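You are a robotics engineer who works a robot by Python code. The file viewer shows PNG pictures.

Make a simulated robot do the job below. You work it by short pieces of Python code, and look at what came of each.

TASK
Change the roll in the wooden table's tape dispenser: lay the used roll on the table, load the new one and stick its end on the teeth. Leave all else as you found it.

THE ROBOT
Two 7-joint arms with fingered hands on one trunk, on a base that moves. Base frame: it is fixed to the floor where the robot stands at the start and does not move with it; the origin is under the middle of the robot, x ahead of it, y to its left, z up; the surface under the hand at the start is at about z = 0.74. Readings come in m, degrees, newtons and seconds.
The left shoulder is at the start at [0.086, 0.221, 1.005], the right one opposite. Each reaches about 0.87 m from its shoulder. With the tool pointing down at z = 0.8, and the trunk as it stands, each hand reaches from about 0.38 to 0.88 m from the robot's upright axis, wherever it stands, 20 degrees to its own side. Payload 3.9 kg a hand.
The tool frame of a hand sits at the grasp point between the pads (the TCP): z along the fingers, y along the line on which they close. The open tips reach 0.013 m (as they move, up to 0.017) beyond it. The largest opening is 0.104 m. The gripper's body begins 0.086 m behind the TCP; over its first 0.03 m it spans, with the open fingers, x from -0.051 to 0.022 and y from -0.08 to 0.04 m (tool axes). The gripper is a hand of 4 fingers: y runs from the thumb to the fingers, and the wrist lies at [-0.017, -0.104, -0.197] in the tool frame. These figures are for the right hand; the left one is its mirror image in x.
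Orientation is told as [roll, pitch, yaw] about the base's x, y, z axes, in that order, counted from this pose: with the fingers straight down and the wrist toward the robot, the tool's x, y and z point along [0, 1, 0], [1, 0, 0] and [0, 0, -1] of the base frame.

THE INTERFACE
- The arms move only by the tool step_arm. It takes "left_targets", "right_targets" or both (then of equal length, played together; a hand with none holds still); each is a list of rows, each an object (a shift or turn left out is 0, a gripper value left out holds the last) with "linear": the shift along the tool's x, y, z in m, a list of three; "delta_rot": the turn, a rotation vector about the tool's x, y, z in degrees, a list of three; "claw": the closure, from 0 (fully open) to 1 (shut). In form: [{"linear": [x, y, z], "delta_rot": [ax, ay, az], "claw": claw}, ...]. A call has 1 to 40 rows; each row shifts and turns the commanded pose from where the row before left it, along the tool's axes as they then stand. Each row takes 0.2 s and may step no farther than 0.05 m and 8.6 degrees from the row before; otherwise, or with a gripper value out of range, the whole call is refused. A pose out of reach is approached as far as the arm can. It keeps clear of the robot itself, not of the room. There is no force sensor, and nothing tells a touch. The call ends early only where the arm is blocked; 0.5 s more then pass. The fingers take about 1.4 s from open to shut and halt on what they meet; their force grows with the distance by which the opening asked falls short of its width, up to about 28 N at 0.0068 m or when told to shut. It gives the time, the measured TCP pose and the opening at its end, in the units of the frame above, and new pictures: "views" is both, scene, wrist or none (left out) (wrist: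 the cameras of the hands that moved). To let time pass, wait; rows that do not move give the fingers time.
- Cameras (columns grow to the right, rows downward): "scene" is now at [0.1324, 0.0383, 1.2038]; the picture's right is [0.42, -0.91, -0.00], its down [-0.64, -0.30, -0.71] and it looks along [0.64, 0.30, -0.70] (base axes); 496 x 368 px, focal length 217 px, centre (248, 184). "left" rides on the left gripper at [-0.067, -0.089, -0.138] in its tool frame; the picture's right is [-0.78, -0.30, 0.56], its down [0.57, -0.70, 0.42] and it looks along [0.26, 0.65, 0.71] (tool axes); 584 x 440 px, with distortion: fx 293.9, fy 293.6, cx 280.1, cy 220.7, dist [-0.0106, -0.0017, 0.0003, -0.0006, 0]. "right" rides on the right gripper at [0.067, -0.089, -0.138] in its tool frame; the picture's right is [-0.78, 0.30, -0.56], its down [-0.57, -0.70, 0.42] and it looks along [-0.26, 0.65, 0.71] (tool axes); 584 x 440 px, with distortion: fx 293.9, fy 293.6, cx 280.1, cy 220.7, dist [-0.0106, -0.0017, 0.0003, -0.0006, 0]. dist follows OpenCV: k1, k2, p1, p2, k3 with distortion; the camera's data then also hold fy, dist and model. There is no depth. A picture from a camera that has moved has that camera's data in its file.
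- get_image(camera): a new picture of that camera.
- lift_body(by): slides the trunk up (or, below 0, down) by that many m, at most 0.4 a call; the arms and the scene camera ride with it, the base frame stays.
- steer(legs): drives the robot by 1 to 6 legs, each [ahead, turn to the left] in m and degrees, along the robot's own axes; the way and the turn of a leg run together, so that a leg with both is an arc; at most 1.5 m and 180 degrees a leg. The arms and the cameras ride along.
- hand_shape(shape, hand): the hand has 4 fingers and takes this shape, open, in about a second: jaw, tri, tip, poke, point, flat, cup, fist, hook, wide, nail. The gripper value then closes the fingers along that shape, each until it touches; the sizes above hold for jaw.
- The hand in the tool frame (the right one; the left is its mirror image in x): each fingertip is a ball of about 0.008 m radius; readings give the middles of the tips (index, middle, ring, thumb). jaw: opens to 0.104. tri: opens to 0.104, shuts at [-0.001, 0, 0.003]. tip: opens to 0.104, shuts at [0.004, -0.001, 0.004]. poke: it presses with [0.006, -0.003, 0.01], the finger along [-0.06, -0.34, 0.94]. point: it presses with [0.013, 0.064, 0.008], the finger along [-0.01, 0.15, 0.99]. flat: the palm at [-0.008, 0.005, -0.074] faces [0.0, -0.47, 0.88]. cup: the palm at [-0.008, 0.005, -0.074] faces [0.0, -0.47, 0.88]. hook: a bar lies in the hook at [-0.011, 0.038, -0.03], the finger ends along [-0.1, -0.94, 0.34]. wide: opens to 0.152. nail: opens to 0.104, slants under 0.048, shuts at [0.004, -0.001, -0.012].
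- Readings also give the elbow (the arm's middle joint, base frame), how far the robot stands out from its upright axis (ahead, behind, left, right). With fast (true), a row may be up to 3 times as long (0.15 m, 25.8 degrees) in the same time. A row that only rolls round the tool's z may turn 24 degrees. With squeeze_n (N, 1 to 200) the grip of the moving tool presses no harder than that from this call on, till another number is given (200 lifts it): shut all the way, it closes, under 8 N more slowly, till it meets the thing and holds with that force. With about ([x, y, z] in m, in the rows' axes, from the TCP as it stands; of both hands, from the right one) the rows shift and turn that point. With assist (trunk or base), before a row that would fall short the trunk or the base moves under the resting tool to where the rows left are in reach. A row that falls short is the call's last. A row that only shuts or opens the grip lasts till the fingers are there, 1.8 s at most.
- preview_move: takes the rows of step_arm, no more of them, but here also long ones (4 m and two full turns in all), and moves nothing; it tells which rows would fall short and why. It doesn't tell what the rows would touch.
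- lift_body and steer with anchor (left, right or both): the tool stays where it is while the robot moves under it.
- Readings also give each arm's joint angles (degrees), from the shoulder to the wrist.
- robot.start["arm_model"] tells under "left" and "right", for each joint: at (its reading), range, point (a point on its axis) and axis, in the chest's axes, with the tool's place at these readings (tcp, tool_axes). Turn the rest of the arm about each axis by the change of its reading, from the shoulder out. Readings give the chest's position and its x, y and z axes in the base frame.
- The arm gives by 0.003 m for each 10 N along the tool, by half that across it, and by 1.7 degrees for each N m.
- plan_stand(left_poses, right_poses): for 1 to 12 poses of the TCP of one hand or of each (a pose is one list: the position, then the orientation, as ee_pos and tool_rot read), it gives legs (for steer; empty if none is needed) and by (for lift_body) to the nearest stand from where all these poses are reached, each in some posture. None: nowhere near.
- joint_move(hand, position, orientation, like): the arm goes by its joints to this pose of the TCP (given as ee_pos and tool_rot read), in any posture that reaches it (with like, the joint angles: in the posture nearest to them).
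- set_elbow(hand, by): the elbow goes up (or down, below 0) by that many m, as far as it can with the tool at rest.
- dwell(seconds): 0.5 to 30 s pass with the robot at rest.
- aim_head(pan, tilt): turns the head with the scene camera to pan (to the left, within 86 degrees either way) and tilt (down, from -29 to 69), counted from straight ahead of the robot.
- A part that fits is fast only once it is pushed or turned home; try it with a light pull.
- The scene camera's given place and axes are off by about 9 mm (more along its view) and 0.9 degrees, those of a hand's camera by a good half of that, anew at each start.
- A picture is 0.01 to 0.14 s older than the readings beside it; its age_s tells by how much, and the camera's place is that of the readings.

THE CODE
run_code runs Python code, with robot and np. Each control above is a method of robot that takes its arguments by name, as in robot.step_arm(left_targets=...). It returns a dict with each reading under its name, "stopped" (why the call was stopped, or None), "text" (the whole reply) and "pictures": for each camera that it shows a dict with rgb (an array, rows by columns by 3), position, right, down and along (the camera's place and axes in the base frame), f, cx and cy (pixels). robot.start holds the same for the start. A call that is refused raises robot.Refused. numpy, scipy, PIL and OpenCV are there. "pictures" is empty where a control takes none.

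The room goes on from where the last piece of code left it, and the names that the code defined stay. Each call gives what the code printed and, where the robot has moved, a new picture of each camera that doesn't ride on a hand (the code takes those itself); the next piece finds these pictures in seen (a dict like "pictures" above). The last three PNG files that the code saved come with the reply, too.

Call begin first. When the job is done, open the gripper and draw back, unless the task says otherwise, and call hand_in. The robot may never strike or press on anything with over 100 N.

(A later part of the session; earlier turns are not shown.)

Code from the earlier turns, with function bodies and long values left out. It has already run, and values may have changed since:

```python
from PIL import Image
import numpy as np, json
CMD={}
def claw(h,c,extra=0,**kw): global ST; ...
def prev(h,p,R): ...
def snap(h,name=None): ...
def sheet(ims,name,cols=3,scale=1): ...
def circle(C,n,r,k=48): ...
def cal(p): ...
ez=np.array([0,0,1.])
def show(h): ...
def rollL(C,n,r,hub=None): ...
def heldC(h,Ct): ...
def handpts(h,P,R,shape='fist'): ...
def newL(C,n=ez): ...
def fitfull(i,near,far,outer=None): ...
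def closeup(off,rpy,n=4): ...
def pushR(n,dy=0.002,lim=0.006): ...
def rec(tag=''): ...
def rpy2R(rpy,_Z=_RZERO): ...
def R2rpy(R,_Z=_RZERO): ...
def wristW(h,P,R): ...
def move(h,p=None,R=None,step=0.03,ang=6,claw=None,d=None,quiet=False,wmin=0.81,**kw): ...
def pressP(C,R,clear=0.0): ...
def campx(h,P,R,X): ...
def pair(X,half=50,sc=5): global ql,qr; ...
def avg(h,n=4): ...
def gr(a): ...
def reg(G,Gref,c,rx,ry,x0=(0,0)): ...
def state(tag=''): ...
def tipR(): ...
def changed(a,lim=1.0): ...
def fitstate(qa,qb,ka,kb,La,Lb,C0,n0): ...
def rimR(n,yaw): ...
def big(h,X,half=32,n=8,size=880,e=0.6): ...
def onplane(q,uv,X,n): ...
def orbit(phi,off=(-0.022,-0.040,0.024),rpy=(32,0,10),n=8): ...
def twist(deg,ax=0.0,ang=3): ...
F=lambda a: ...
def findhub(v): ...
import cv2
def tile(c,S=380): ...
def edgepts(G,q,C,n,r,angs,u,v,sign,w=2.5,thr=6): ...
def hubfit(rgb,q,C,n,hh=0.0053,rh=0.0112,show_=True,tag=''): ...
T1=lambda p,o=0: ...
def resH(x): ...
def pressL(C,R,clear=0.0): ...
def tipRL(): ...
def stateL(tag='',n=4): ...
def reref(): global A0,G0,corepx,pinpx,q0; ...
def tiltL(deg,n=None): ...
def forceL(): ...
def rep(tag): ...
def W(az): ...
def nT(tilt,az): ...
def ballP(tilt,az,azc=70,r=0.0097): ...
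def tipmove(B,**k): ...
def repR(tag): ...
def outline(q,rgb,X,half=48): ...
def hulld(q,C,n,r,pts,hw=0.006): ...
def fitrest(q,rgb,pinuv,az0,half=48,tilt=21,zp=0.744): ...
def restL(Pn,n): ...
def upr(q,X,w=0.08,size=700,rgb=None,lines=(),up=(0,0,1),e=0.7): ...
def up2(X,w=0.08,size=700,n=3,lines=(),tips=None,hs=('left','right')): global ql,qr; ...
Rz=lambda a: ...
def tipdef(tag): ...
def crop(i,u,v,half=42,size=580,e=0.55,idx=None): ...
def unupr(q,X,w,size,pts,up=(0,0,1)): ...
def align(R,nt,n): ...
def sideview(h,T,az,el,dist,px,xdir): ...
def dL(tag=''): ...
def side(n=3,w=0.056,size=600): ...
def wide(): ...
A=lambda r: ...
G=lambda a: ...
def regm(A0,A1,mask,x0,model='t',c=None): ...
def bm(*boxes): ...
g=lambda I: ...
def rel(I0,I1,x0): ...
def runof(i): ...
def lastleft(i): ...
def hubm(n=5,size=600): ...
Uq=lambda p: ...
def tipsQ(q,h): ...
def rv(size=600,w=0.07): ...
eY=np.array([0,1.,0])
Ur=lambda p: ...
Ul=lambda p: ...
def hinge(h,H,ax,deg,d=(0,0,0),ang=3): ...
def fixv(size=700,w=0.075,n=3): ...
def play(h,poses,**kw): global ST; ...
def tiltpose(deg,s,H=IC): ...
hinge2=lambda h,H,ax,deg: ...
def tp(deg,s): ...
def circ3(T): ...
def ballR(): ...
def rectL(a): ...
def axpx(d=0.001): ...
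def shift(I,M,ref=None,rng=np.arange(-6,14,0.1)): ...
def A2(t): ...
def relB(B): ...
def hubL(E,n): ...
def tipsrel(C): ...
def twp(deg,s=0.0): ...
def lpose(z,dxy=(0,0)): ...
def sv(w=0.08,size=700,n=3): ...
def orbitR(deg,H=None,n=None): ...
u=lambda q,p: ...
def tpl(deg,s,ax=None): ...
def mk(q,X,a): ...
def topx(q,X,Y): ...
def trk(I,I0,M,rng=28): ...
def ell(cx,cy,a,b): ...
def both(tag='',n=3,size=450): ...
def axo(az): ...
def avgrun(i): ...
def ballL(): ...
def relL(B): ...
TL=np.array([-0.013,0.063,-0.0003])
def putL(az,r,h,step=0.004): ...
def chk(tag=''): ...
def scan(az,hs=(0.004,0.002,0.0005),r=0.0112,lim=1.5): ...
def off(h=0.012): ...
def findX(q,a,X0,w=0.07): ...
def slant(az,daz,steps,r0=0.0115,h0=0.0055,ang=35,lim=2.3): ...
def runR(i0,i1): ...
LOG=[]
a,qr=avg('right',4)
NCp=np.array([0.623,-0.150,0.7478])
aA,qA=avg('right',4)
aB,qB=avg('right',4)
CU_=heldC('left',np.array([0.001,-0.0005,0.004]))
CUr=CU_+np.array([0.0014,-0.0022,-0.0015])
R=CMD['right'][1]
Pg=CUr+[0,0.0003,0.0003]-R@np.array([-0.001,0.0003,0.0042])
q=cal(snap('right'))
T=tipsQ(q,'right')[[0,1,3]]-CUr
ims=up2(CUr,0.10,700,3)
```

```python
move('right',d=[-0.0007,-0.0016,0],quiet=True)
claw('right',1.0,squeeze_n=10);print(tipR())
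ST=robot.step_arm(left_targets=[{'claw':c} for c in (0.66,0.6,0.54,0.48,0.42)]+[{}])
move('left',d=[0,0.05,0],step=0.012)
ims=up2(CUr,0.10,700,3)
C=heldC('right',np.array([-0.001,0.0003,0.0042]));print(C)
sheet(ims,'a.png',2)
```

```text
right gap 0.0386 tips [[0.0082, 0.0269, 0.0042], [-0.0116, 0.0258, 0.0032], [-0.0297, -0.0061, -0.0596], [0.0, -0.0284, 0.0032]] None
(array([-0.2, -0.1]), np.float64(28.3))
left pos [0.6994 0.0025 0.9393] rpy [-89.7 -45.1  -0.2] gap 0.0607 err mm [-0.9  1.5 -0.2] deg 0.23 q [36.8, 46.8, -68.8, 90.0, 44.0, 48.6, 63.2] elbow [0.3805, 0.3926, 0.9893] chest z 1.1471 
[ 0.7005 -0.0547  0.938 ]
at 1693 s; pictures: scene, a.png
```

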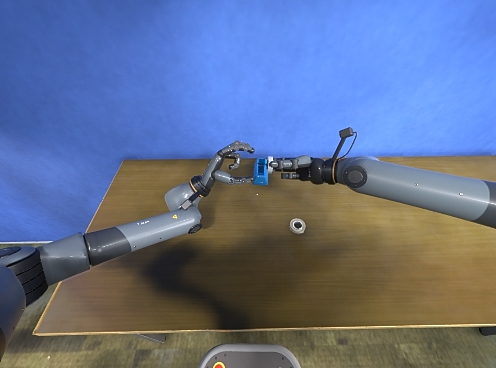

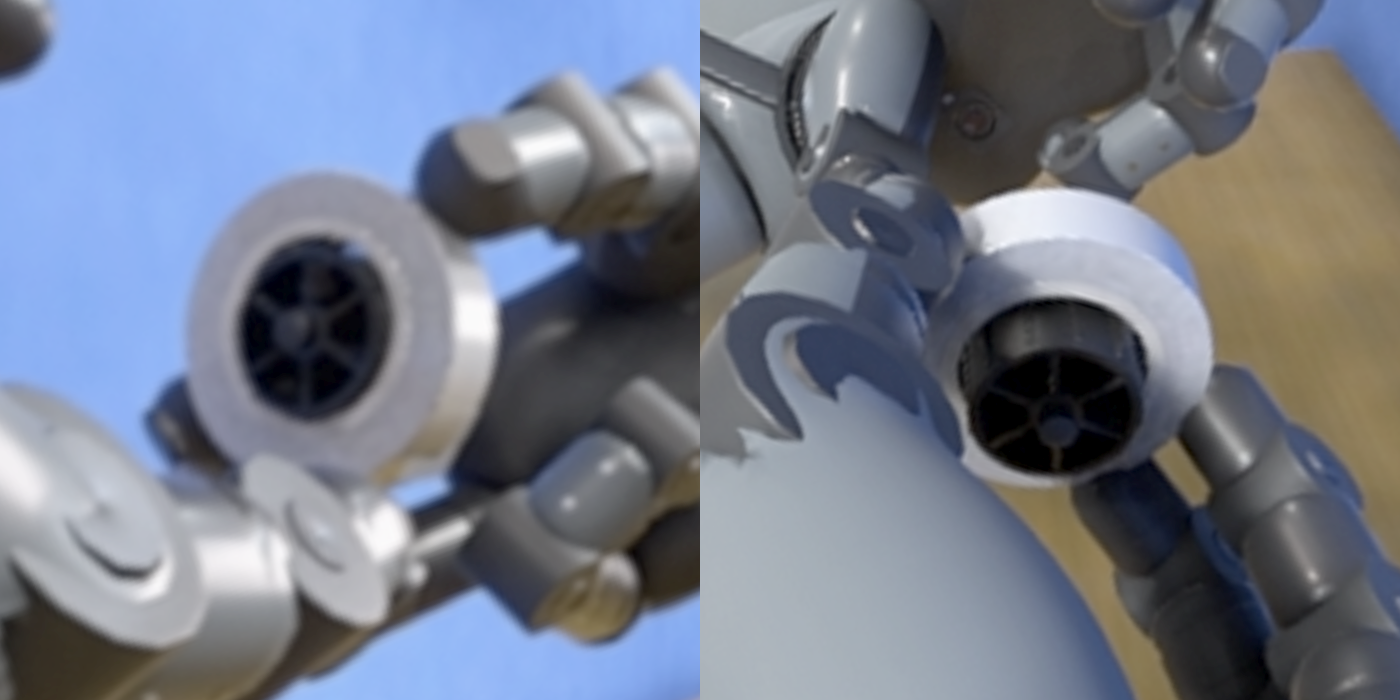

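```python
CtU=np.array([-0.0006,0.0002,0.0042])
RR=rpy2R([0,0,-35])
print(prev('right',NCp+[0,0,0.06],RR)['text'][:100])
move('right',[0.65,-0.17,0.88],[45,20,5],step=0.02,ang=6,quiet=True)
move('right',NCp+[0,0,0.07],RR,step=0.02,ang=6)
ST=robot.hand_shape(shape='fist',hand='left')
move('left',NCp+[0.02,0.15,0.085],[-62,-15,10],step=0.025,ang=7)
move('right',NCp+[0,0,0.028]-RR@CtU,step=0.012)
Cq=heldC('right',CtU)
ims=up2(NCp+[0,0,0.015],0.10,750,4,lines=newL(NCp)+rollL(Cq,ez,0.0223,hub=(0.0135,)))
sheet(ims,'a.png',2)
```

```text
every row is in reach
right fingertips at the last pose, as now bent (base frame): [[0.649, -0.157, 0.804], [0.638, -0.174, 0.804], [0.602, -0.172, 0.872], [0.6, -0.133, 0.805]]
every row is in reach
right fingertips at the last pose, as now bent (base frame): [[0.649, -0.157, 
right pos [ 0.6217 -0.1487  0.8179] rpy [  0.    0.2 -35.2] gap 0.0372 err mm [-1.3  1.3  0.1] deg 0.28 q [52.0, 58.9, -79.8, 127.9, 28.2, -95.2, 119.6] elbow [0.4046, -0.4273, 1.0709] chest z 1.1492 
left pos [0.6422 0.0017 0.8326] rpy [-62.  -14.8   9.8] gap 0.0 err mm [-0.8  1.7 -0.2] deg 0.28 q [-13.5, 8.0, -26.6, 118.2, 27.8, -27.7, 34.6] elbow [0.1547, 0.2489, 0.8585] chest z 1.1461 
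right pos [ 0.6225 -0.1498  0.7799] rpy [  0.1   0.2 -35.1] gap 0.0372 err mm [-0.7 -0.4 -0.1] deg 0.25 q [50.6, 56.7, -83.3, 123.7, 24.6, -91.8, 121.0] elbow [0.4009, -0.4216, 1.0563] chest z 1.1458
at 1703 s; pictures: scene, a.png
```

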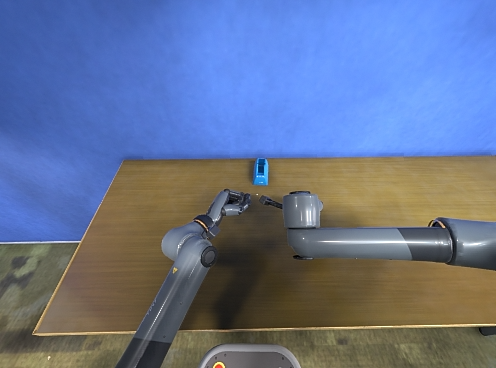

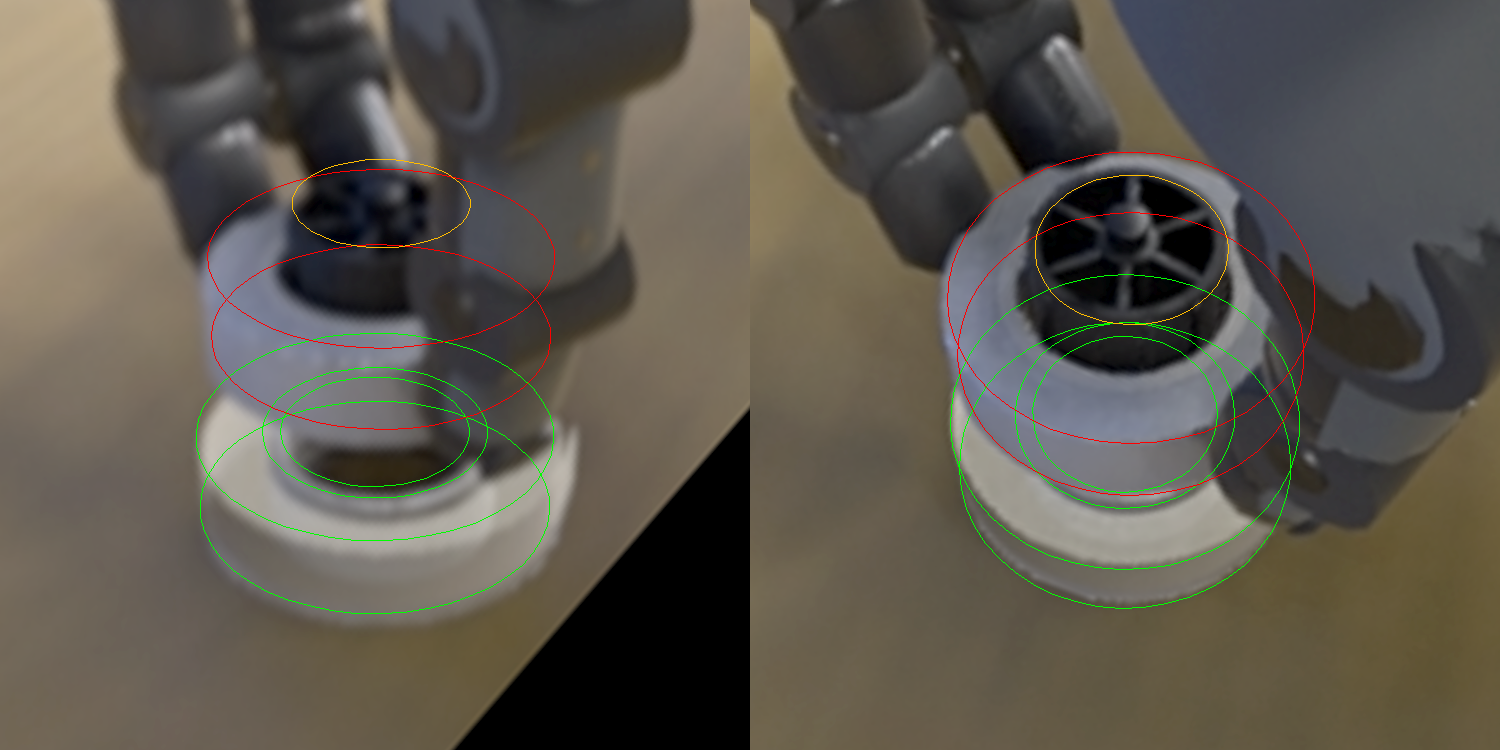

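```python
tgt=NCp+[-0.0003,0,0.012]-RR@CtU
move('right',tgt+[0,0,0.008],step=0.004,quiet=True)
move('right',tgt+[0,0,0.003],step=0.002)
I1=up2(NCp+[0,0,0.012],0.09,600,2)
move('right',tgt+[0,0,-0.0003],step=0.0015)
ST=robot.step_arm(right_targets=[{'claw':c} for c in (0.66,0.6,0.54,0.48,0.42)]+[{}])
move('right',d=[0,0,0.045],step=0.012)
I2=up2(NCp+[0,0,0.012],0.09,600,3)
sheet(I1+I2,'a.png',2)
```

```text
right pos [ 0.6229 -0.1485  0.767 ] rpy [  0.1   0.2 -35.1] gap 0.0372 err mm [0.  0.9 0. ] deg 0.25 q [49.6, 55.9, -84.1, 122.1, 23.2, -90.8, 121.4] elbow [0.4013, -0.4182, 1.0527] chest z 1.1458 
right pos [ 0.6235 -0.1482  0.7653] rpy [  0.1   0.1 -35.1] gap 0.0374 err mm [0.6 1.2 1.6] deg 0.17 q [49.5, 55.6, -84.2, 121.7, 22.9, -90.7, 121.4] elbow [0.3984, -0.4185, 1.0493] chest z 1.1468 
right pos [ 0.6229 -0.1479  0.8066] rpy [ -0.2   0.  -35.1] gap 0.0595 err mm [ 0.   1.5 -2.1] deg 0.22 q [51.7, 58.1, -81.0, 126.7, 27.1, -94.5, 119.8] elbow [0.4048, -0.4224, 1.0664] chest z 1.1494
at 1710 s; pictures: scene, a.png
```

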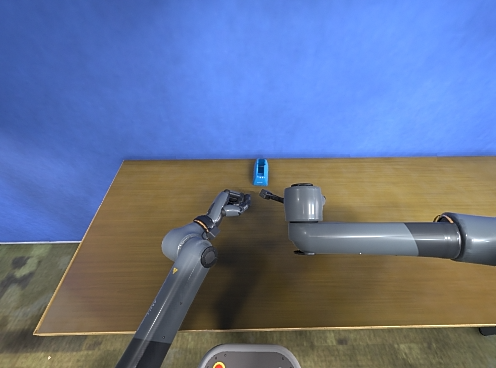

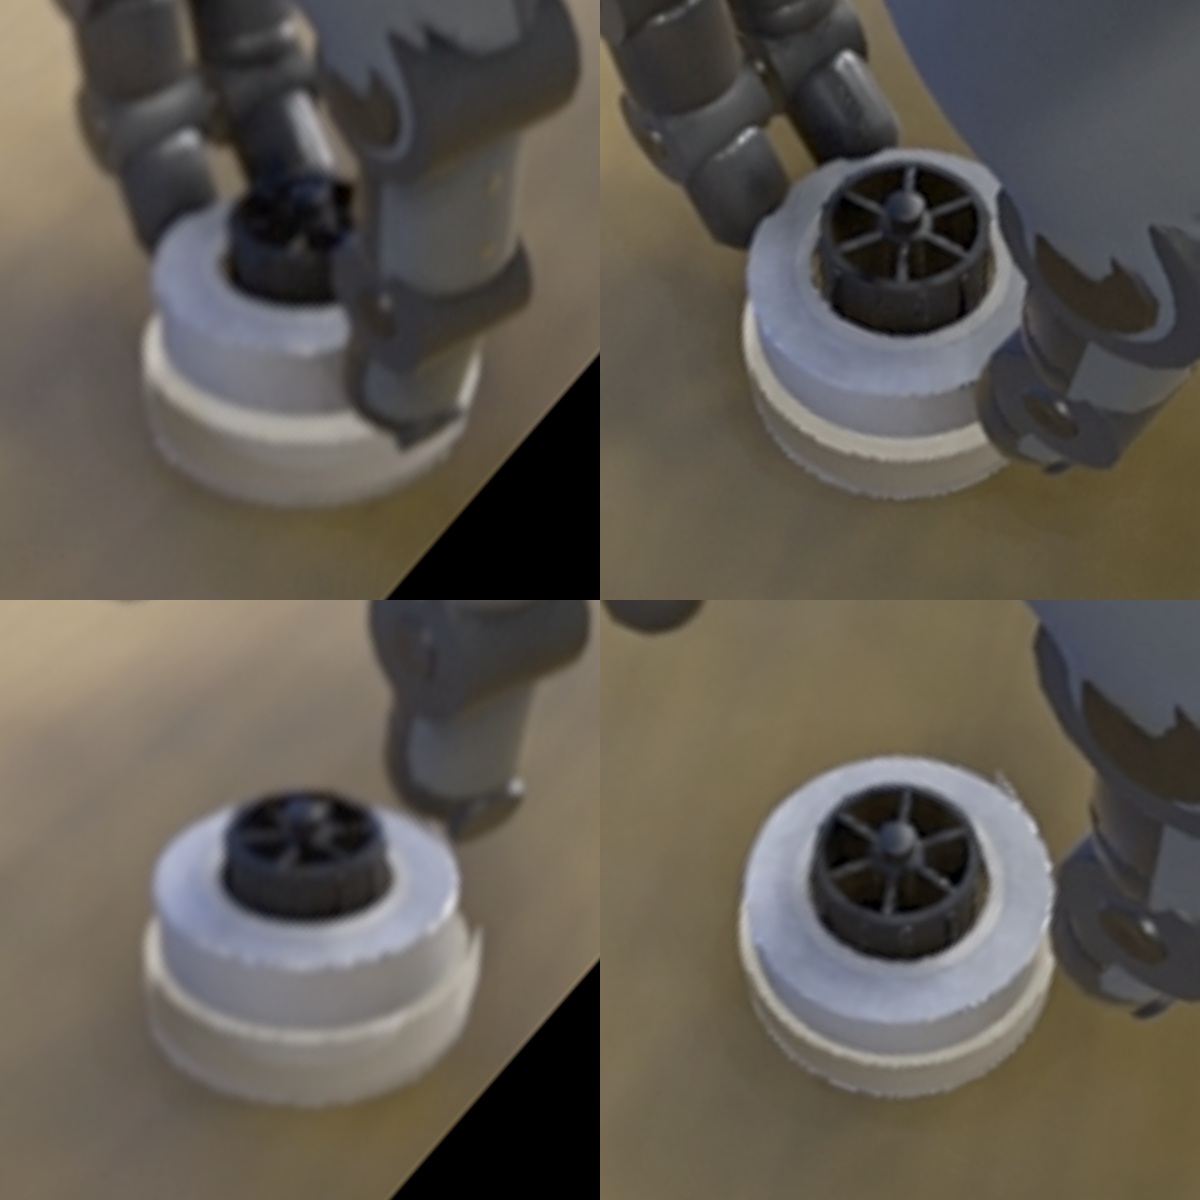

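```python
move('right',d=[0,-0.03,0.05],step=0.025,quiet=True)
ST=robot.hand_shape(shape='fist',hand='right')
ST0=np.array([0.6235,-0.149,0.7658]);AZR=-35
for dist,el,px in ((0.12,22,(75,190)),(0.11,25,(70,180)),(0.13,20,(80,200))):
    P,R=sideview('right',ST0+[0,0,0.003],235,el,dist,px,np.array([0,0,-1])+W(143)*2.2)
P,R=sideview('right',ST0+[0,0,0.003],235,20,0.125,(80,200),np.array([0,0,-1])+W(143)*2.2)
PSV,RSV=P,R;print(np.round(handpts('right',P,R),3))
```

```text
235 22 (75, 190) P [ 0.711  -0.1799  0.8123] rpy [-36. -41.  73.] wrist [ 0.5578 -0.3311  0.8723] fist low 0.772 cam z 0.809 fist-T 0.073
235 25 (70, 180) P [ 0.7193 -0.1755  0.806 ] rpy [-34. -38.  70.] wrist [ 0.5637 -0.3188  0.878 ] fist low 0.768 cam z 0.811 fist-T 0.075
235 20 (80, 200) P [ 0.7027 -0.1842  0.8172] rpy [-37. -43.  75.] wrist [ 0.5532 -0.342   0.8687] fist low 0.775 cam z 0.808 fist-T 0.072
235 20 (80, 200) P [ 0.7054 -0.1803  0.8155] rpy [-37. -43.  75.] wrist [ 0.5559 -0.3381  0.867 ] fist low 0.773 cam z 0.806 fist-T 0.071
[[ 0.637 -0.296  0.878]
 [ 0.723 -0.251  0.808]
 [ 0.655 -0.23   0.942]
 [ 0.74  -0.185  0.872]
 [ 0.584 -0.248  0.843]
 [ 0.669 -0.203  0.773]
 [ 0.601 -0.182  0.907]
 [ 0.687 -0.137  0.838]]
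at 1713 s; pictures: scene
```

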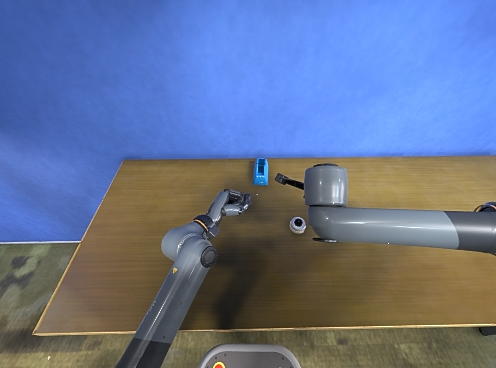

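```python
import itertools,io,contextlib
g_=np.array([[x,y,z] for x in np.linspace(-0.051,0.029,4) for y in np.linspace(-0.052,0.042,4) for z in np.linspace(-0.129,-0.01,5)])
res=[]
for dist,el,px,k in itertools.product((0.12,0.14,0.16),(18,24),((60,170),(70,200),(85,200)),(2.2,3.5,6)):
    with contextlib.redirect_stdout(io.StringIO()):
        P,R=sideview('right',ST0+[0,0,0.003],235,el,dist,px,np.array([0,0,-1])+W(143)*k)
    G=P+g_@R.T;clr=np.hypot(*(G[:,:2]-ST0[:2]).T).min()
    res.append((dist,el,px,k,round(clr,3),round(G[:,2].min(),3),round(wristW('right',P,R)[2],3),P,R))
for r in res:
    if r[4]>0.048 and r[5]>0.757 and r[6]>0.83: print(r[:7])
```

```text
(0.14, 18, (60, 170), 3.5, np.float64(0.049), np.float64(0.768), np.float64(0.86))
(0.14, 18, (60, 170), 6, np.float64(0.059), np.float64(0.76), np.float64(0.855))
(0.14, 18, (70, 200), 6, np.float64(0.051), np.float64(0.763), np.float64(0.851))
(0.14, 18, (85, 200), 6, np.float64(0.049), np.float64(0.76), np.float64(0.852))
(0.14, 24, (60, 170), 6, np.float64(0.053), np.float64(0.764), np.float64(0.877))
(0.16, 18, (60, 170), 3.5, np.float64(0.059), np.float64(0.774), np.float64(0.866))
(0.16, 18, (60, 170), 6, np.float64(0.068), np.float64(0.766), np.float64(0.861))
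(0.16, 18, (70, 200), 3.5, np.float64(0.049), np.float64(0.777), np.float64(0.863))
(0.16, 18, (70, 200), 6, np.float64(0.059), np.float64(0.77), np.float64(0.857))
(0.16, 18, (85, 200), 6, np.float64(0.056), np.float64(0.766), np.float64(0.858))
(0.16, 24, (60, 170), 3.5, np.float64(0.054), np.float64(0.779), np.float64(0.89))
(0.16, 24, (60, 170), 6, np.float64(0.063), np.float64(0.772), np.float64(0.885))
(0.16, 24, (70, 200), 6, np.float64(0.055), np.float64(0.775), np.float64(0.881))
(0.16, 24, (85, 200), 6, np.float64(0.053), np.float64(0.772), np.float64(0.882))
at 1713 s; pictures: none, as the robot has not moved
```

```python
PSV,RSV=[r for r in res if r[:4]==(0.14,18,(60,170),6)][0][7:]
print(PSV,R2rpy(RSV))
move('right',d=[0.02,-0.06,0.04],step=0.03,quiet=True)
Pj=PSV+[0,-0.04,0.07]
ST=robot.joint_move(hand='right',position=Pj.tolist(),orientation=R2rpy(RSV).tolist(),like=[0,60,-40,100,100,40,-60]);print(ST['stopped'])
CMD['right']=(Pj,RSV)
move('right',PSV+[0,-0.01,0.02],step=0.02,quiet=True);move('right',PSV,step=0.01)
aS0,QS=avg('right',6);XS=ST0+[0,0,0.002]
RPT=rpy2R([0,29,AZR])
ST=robot.hand_shape(shape='point',hand='left')
Pj=ST0+W(AZR)*0.007+[0,0.03,0.09]-RPT@TL
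ST=robot.joint_move(hand='left',position=Pj.tolist(),orientation=[0,29,AZR],like=[50,20,-70,100,30,-80,60]);print(ST['stopped'])
CMD['left']=(Pj,RPT);show('left')
Image.fromarray(upr(QS,XS,0.06,900,aS0,e=0.55)).save('a.png')
```

```text
[ 0.7045 -0.2186  0.7978] [-19.6906 -46.2635  53.3761]
None
right pos [ 0.7042 -0.2204  0.7983] rpy [-19.4 -46.4  53.2] gap 0.0 err mm [-0.3 -1.8  0.5] deg 0.25 q [9.0, 67.4, -47.2, 107.2, 59.0, 20.8, -17.8] elbow [0.2542, -0.4797, 1.0226] chest z 1.1489 
None
left pos [ 0.5905 -0.0807  0.8861] rpy [ -0.1  29.  -34.9] gap 0.0 err mm [-0.9 -0.   0. ] deg 0.17 q [57.2, 18.0, -55.6, 101.5, 55.1, -102.0, 45.3] elbow [0.4705, 0.2441, 1.014] chest z 1.1466
at 1723 s; pictures: scene, a.png
```

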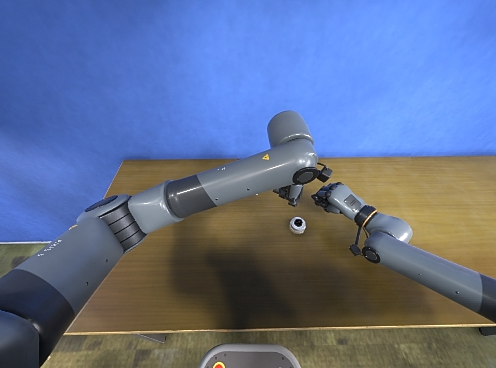

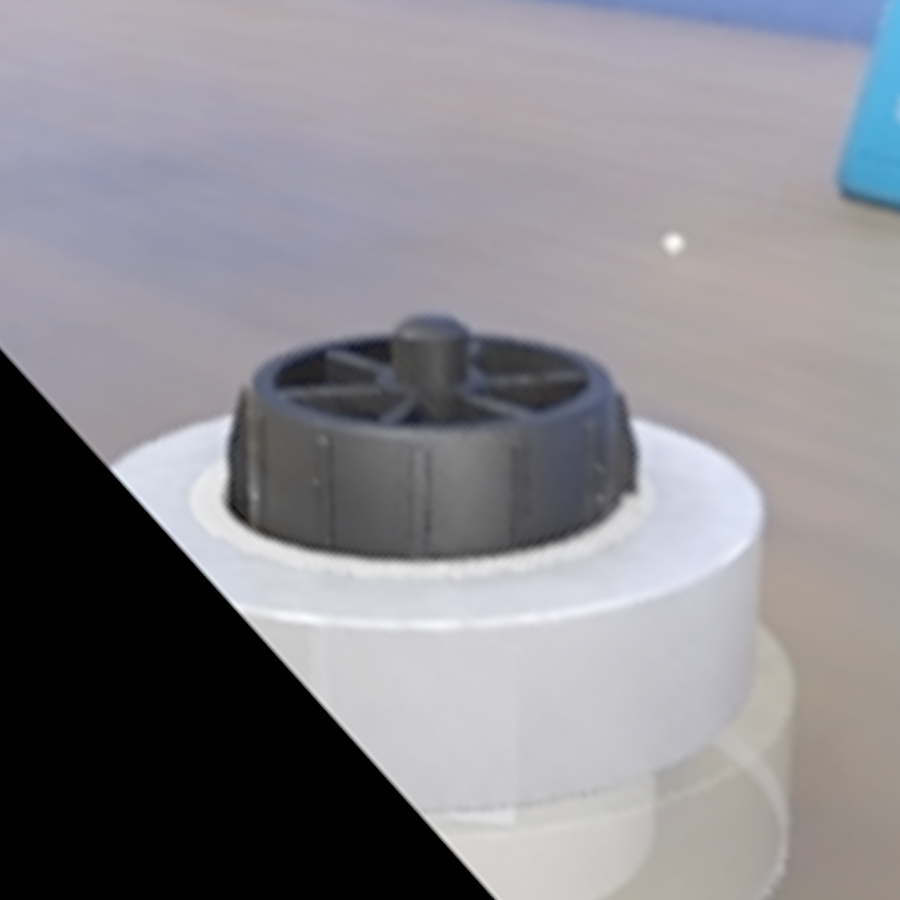

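```python
HTp=np.array([0.6235,-0.149,0.773])-W(AZR)*0.0011
EB=np.zeros(3)
def putT(r,h,side=0.0,step=0.004,az=None):
    az=AZR if az is None else az
    move('left',HTp+W(az)*r+W(az+90)*side+ez*h-RPT@TL-EB,RPT,step=step,quiet=True)
def relT(B): d=B-HTp;return np.round(np.array([d@W(AZR),d@W(AZR+90),d[2]])*1000,1)
putT(0.0072,0.05,step=0.02);putT(0.0072,0.02,step=0.01)
B=ballL();Bc=CMD['left'][0]+RPT@TL;print(relT(B),(B-Bc)*1000);show('left')
al,ql=avg('left',4);a,_=avg('right',4)
sheet([upr(QS,XS+[0,0,0.008],0.06,800,a,e=0.55),upr(ql,HTp,0.06,800,al,[(circle(HTp,ez,0.0114),'red'),(circle(HTp-ez*0.0075,ez,0.0223),'red')],e=0.55)],'a.png',2)
```

```text
[ 7.9 -0.9 19.9] [ 0.0808 -1.1429 -0.1093]
left pos [ 0.5911 -0.1106  0.8231] rpy [ -0.1  29.2 -34.9] gap 0.0 err mm [ 0.4 -0.4 -0.2] deg 0.26 q [55.6, 12.9, -62.0, 92.8, 50.3, -94.2, 44.6] elbow [0.4609, 0.2178, 0.9976] chest z 1.1466
at 1725 s; pictures: scene, a.png
```

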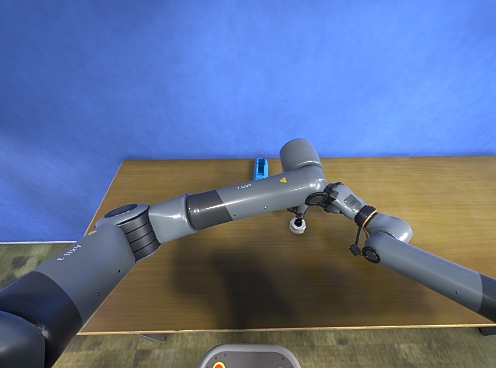

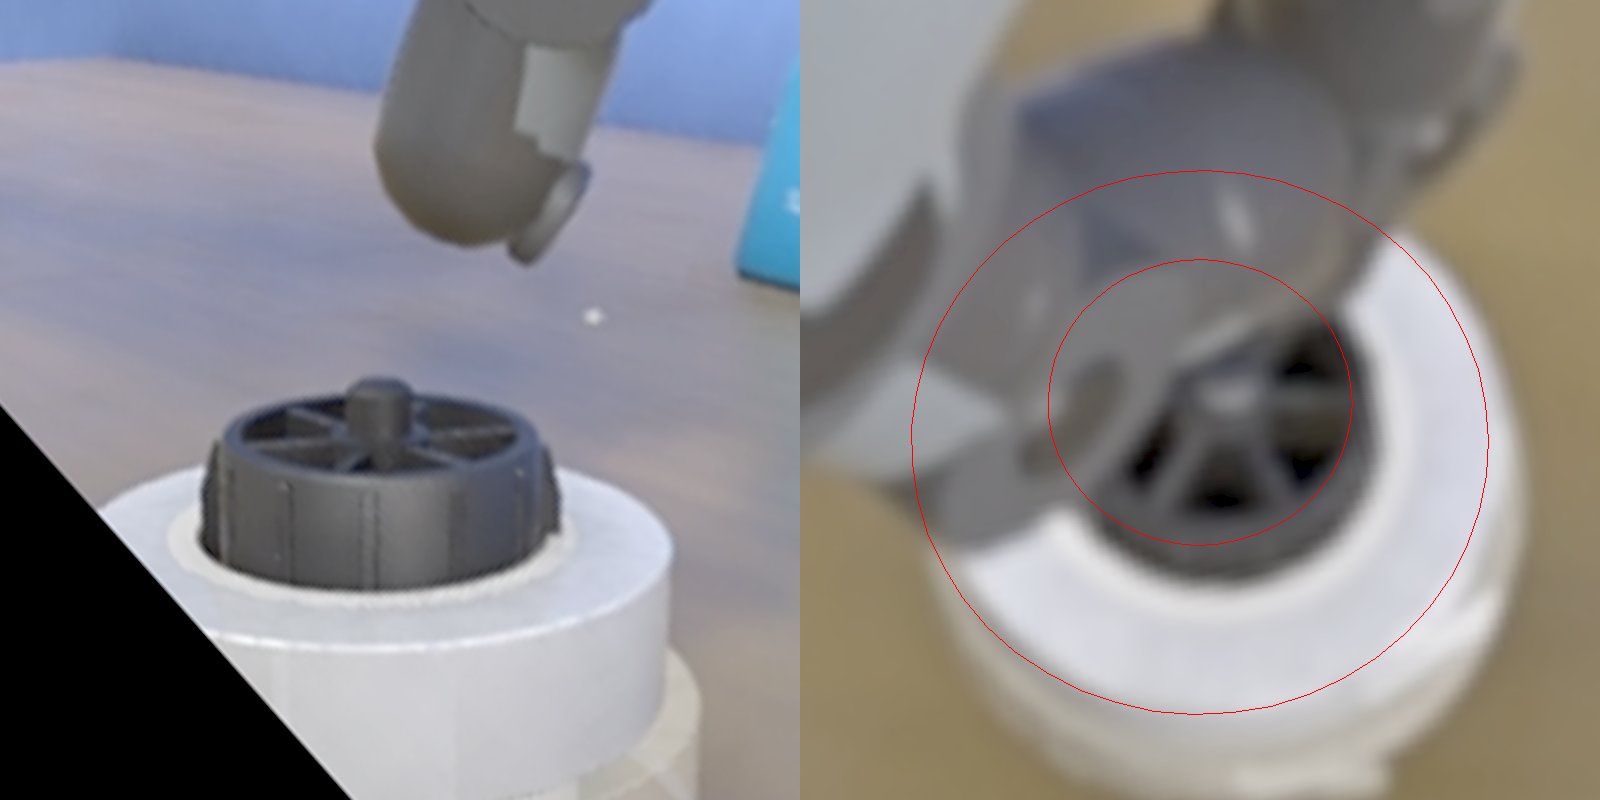

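```python
HTp=HTp+W(AZR)*0.0016-W(AZR+90)*0.0013;EB=np.array([0.0001,-0.0011,-0.0001])
def sI(a): return cv2.cvtColor(upr(QS,XS,0.06,900,a,e=0.55),cv2.COLOR_RGB2GRAY).astype(np.float32)
IS0=sI(aS0)
def boxM(x0,y0,x1,y1):
    M=np.zeros((900,900),bool);M[y0:y1,x0:x1]=True;return M
MSh=boxM(240,365,420,450);MSr=boxM(300,530,780,660)&~boxM(0,0,660,545)
def trk2(I,M,rx=70,ry=110):
    ys,xs=np.where(M);y0,y1,x0,x1=ys.min(),ys.max()+1,xs.min(),xs.max()+1
    J=np.pad(I,((ry,ry),(rx,rx)),'edge')[y0:y1+2*ry,x0:x1+2*rx]
    res=np.nan_to_num(cv2.matchTemplate(J,IS0[y0:y1,x0:x1],cv2.TM_CCOEFF_NORMED,mask=M[y0:y1,x0:x1].astype(np.float32)))
    j,i=np.unravel_index(res.argmax(),res.shape);return np.array([i-rx,j-ry])/15.,float(res.max())
def chkT(tag='',n=3):
    a,_=avg('right',n);I=sI(a);LOG.append(upr(QS,XS,0.06,900,a,e=0.55)[150:750,150:800])
    h,c1=trk2(I,MSh);r,c2=trk2(I,MSr);B=ballL();Bc=CMD['left'][0]+CMD['left'][1]@TL+EB;F=(B-Bc)[2]/0.00042
    print(tag,'cmd',relT(Bc),'ball',relT(B),'F~%.0f'%F,'| hub rel roll',np.round(h-r,2),'(%.2f)'%c1,'roll',np.round(r,2),'(%.2f)'%c2)
    return (h-r)[1]/0.95,F,r
LOG=[]
for h in (0.013,0.010,0.008,0.006,0.004,0.002):
    putT(0.0066,h);s,F,r_=chkT()
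    if abs(r_[0])>4: break
sheet(LOG,'a.png',3,0.9)
```

```text
cmd [ 6.6 -0.  13. ] ball [ 6.2  0.  13.4] F~1 | hub rel roll [-0.07  0.07] (0.98) roll [-0.2  -0.53] (0.98)
 cmd [ 6.6 -0.  10. ] ball [ 5.9  0.2 11. ] F~2 | hub rel roll [-0.07  0.  ] (0.99) roll [-0.2  -0.47] (0.98)
 cmd [ 6.6 -0.   8. ] ball [ 5.9 -0.9  8.4] F~1 | hub rel roll [-0.07  0.  ] (0.99) roll [-0.27 -0.47] (0.98)
 cmd [ 6.6 -0.   6. ] ball [ 6.2 -1.3  7.8] F~4 | hub rel roll [-0.13  0.07] (0.99) roll [-1.   -0.53] (0.97)
 cmd [ 6.6 -0.   4. ] ball [6.4 0.1 6.2] F~5 | hub rel roll [0.  0.2] (0.98) roll [-1.4 -0.4] (0.98)
 cmd [ 6.6 -0.   2. ] ball [ 6.7 -0.4  6.6] F~11 | hub rel roll [0.07 0.93] (0.98) roll [-1.2  -0.33] (0.98)
at 1729 s; pictures: scene, a.png
```

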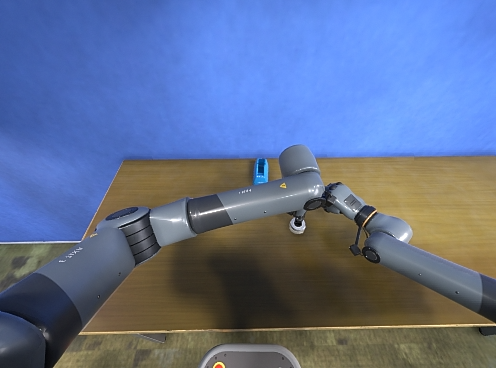

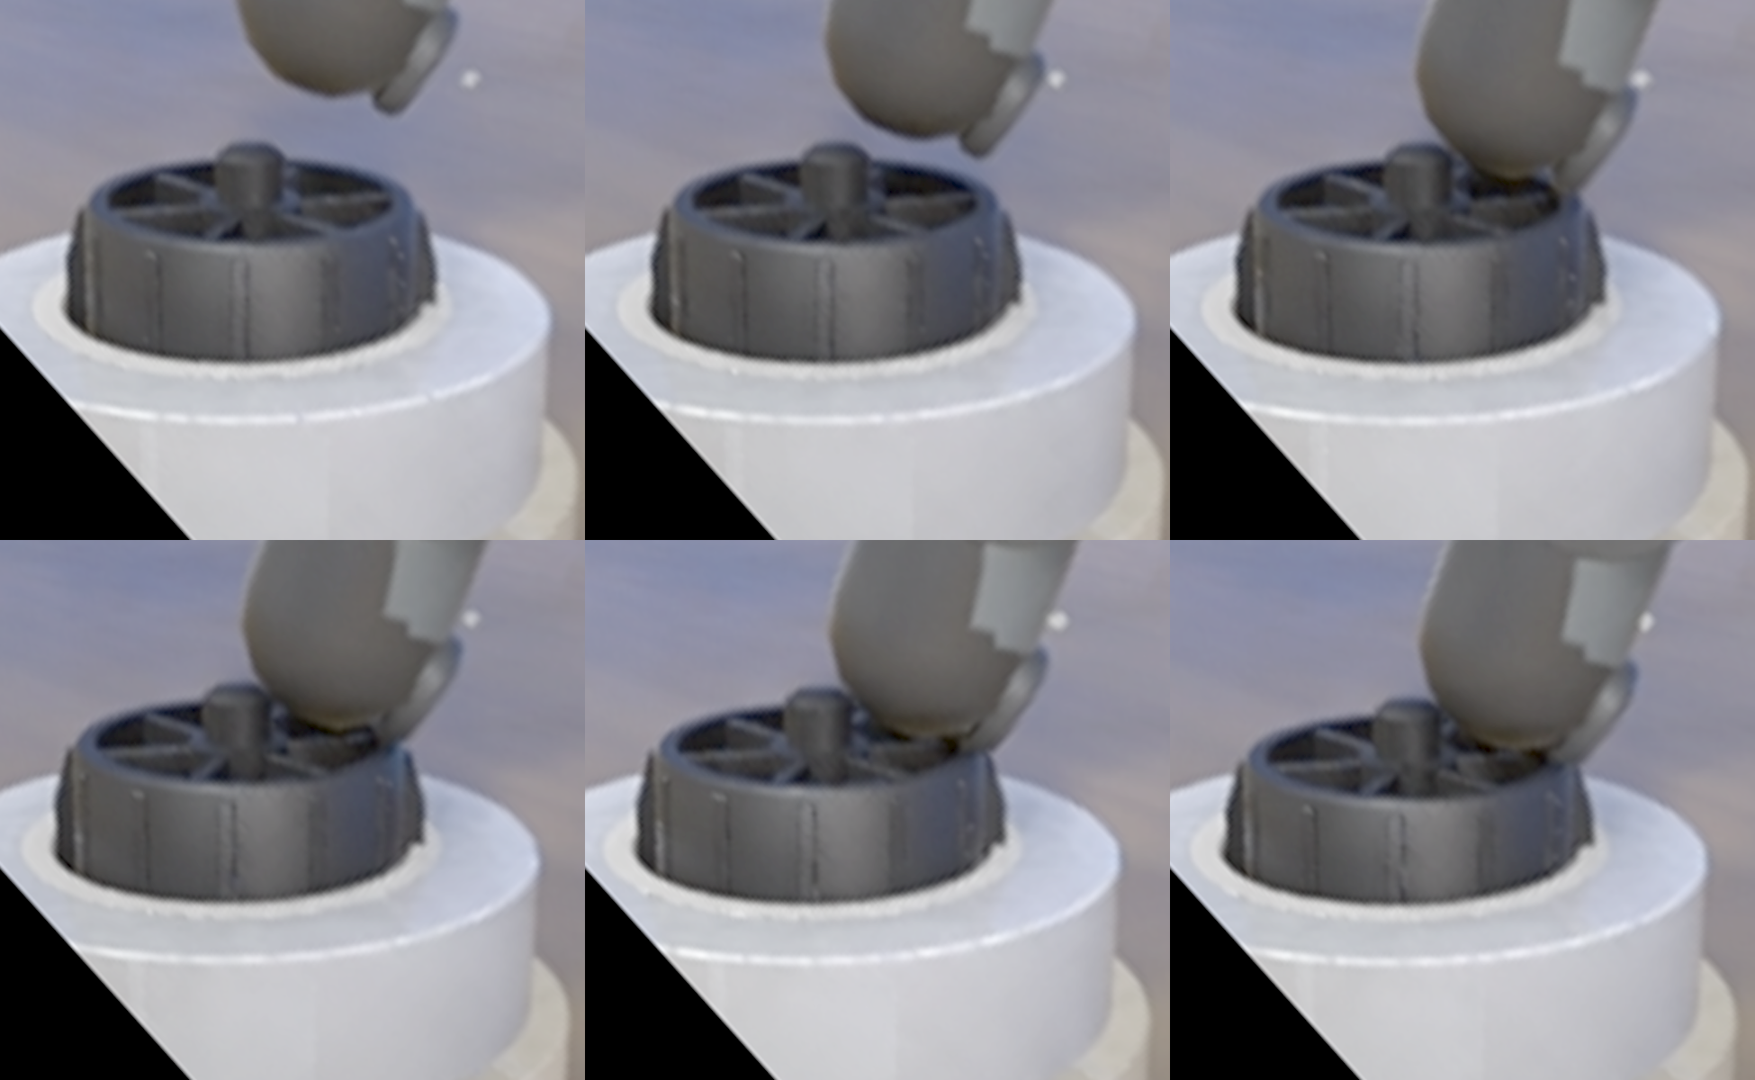

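```python
LOG=[]
for h in (0.0005,-0.001,-0.0025,-0.004):
    putT(0.0066,h);s,F,r_=chkT()
    if abs(r_[0])>4 or F>30: break
sheet(LOG,'a.png',2,1.1)
```

```text
cmd [ 6.6 -0.   0.5] ball [ 6.8 -0.3  2.1] F~4 | hub rel roll [0.47 3.27] (0.88) roll [-1.33 -0.27] (0.97)
 cmd [ 6.6 -0.  -1. ] ball [7.2 0.  3.2] F~10 | hub rel roll [0.33 3.73] (0.86) roll [-1.2  -0.27] (0.97)
 cmd [ 6.6 -0.  -2.5] ball [6.6 0.2 0.2] F~6 | hub rel roll [0.2 4. ] (0.86) roll [-0.6 -0.4] (0.97)
 cmd [ 6.6 -0.  -4. ] ball [ 8.  -0.9  1.2] F~12 | hub rel roll [0.13 3.93] (0.85) roll [-0.13 -0.07] (0.97)
at 1732 s; pictures: scene, a.png
```

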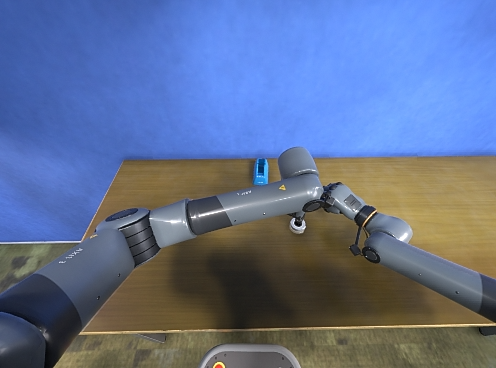

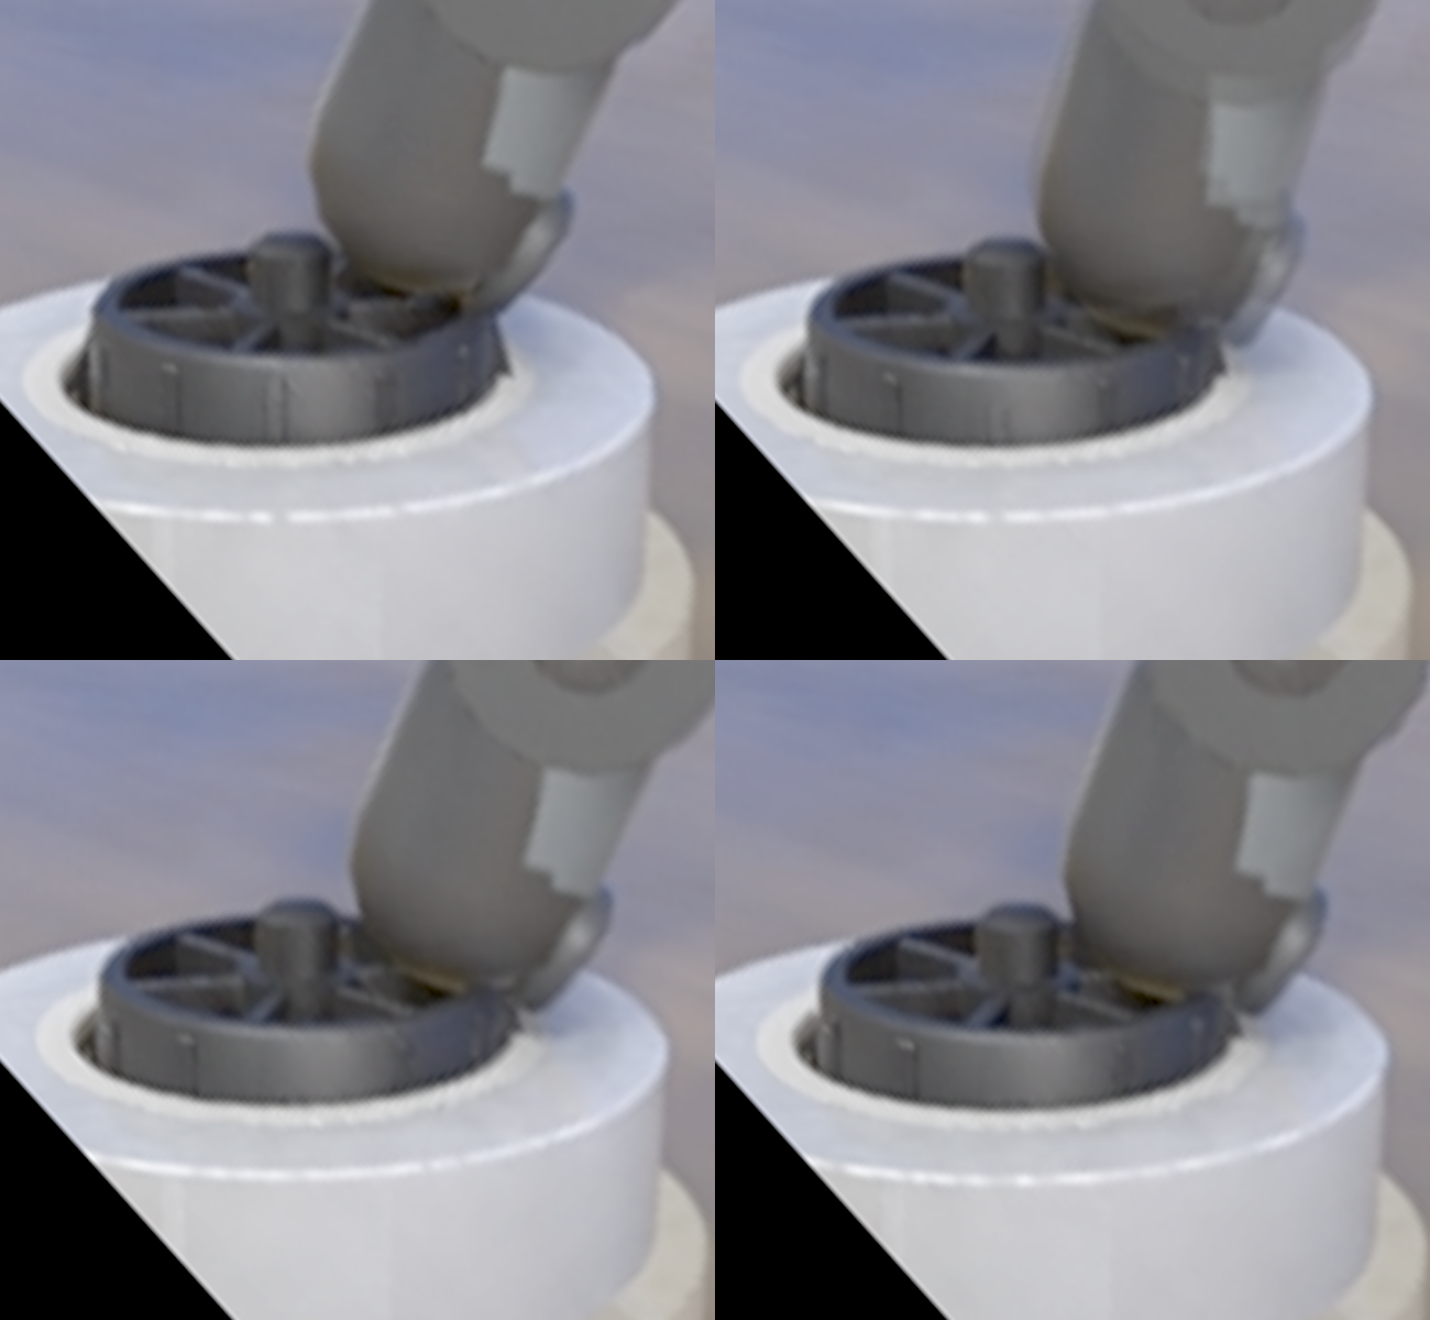

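```python
LOG=[]
putT(0.0066,0.012);chkT('up')
for h in (0.005,0.002,0.0,-0.002):
    putT(0.0056,h);s,F,r_=chkT()
    if abs(r_[0])>4 or F>25: break
putT(0.0056,0.012);chkT('up')
sheet(LOG,'a.png',3,0.9)
```

```text
up cmd [ 6.6 -0.  12. ] ball [ 6.1  0.3 13. ] F~2 | hub rel roll [0.13 3.87] (0.89) roll [-2.4  -0.67] (0.96)
 cmd [ 5.6 -0.   5. ] ball [5.8 0.4 6. ] F~2 | hub rel roll [0.07 3.87] (0.89) roll [-2.33 -0.6 ] (0.95)
 cmd [ 5.6 -0.   2. ] ball [5.7 0.6 2.8] F~2 | hub rel roll [0.13 3.93] (0.89) roll [-2.33 -0.67] (0.95)
 cmd [ 5.6 -0.   0. ] ball [5.9 0.6 1.9] F~4 | hub rel roll [0.2 4. ] (0.88) roll [-2.13 -0.47] (0.96)
 cmd [ 5.6 -0.  -2. ] ball [5.4 0.6 0.2] F~5 | hub rel roll [-0.07  4.27] (0.87) roll [-2.33 -0.6 ] (0.95)
up cmd [ 5.6 -0.  12. ] ball [ 5.8  0.4 11.8] F~-1 | hub rel roll [0.07 4.07] (0.92) roll [-2.53 -0.8 ] (0.95)
at 1736 s; pictures: scene, a.png
```

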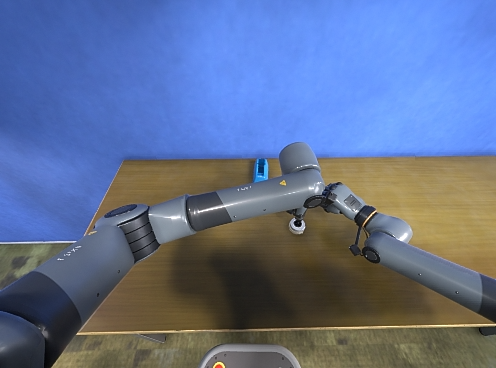

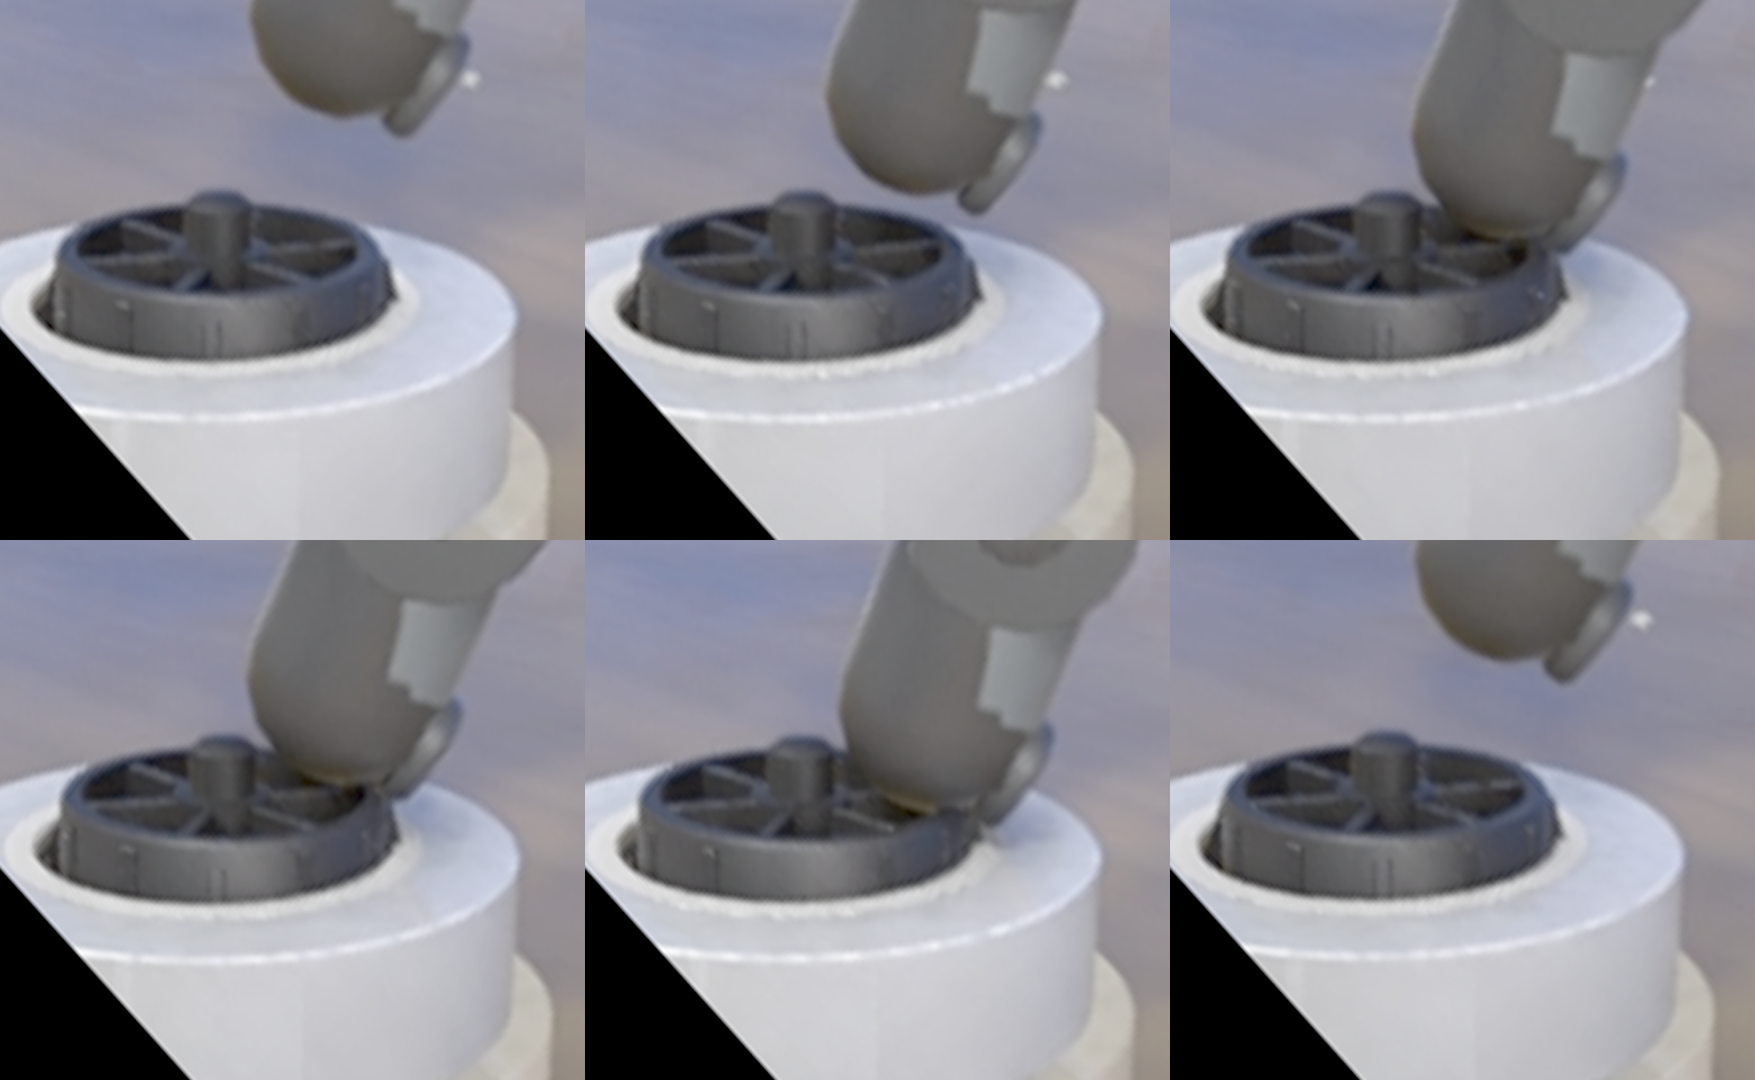

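```python
import time
show('left');show('right')
a,qr=avg('right',3)
b,ql=avg('left',3)
X=np.array([0.6225,-0.148,0.76])
sheet([upr(qr,X,0.08,800,a),upr(ql,X,0.08,800,b)],'a.png',2)
s=robot.get_image(camera='scene');print(s.keys())
Image.fromarray(s['pictures']['scene']['rgb']).resize((992,736),Image.BICUBIC).save('b.png')
```

```text
left pos [ 0.5905 -0.1113  0.8142] rpy [ -0.2  29.  -34.9] gap 0.0961 err mm [ 0.6 -1.2 -1.2] deg 0.26 q [55.5, 13.2, -63.1, 92.2, 50.3, -92.8, 44.6] elbow [0.4633, 0.2168, 0.9968] chest z 1.1475 
right pos [ 0.7042 -0.2205  0.7979] rpy [-19.4 -46.3  53.1] gap 0.0 err mm [-0.3 -1.9  0.1] deg 0.21 q [8.9, 67.4, -47.0, 107.3, 59.1, 20.6, -17.9] elbow [0.2542, -0.4797, 1.0226] chest z 1.1475 
dict_keys(['stopped', 'text', 'taken', 'pictures'])
at 1736 s; pictures: a.png, b.png
```

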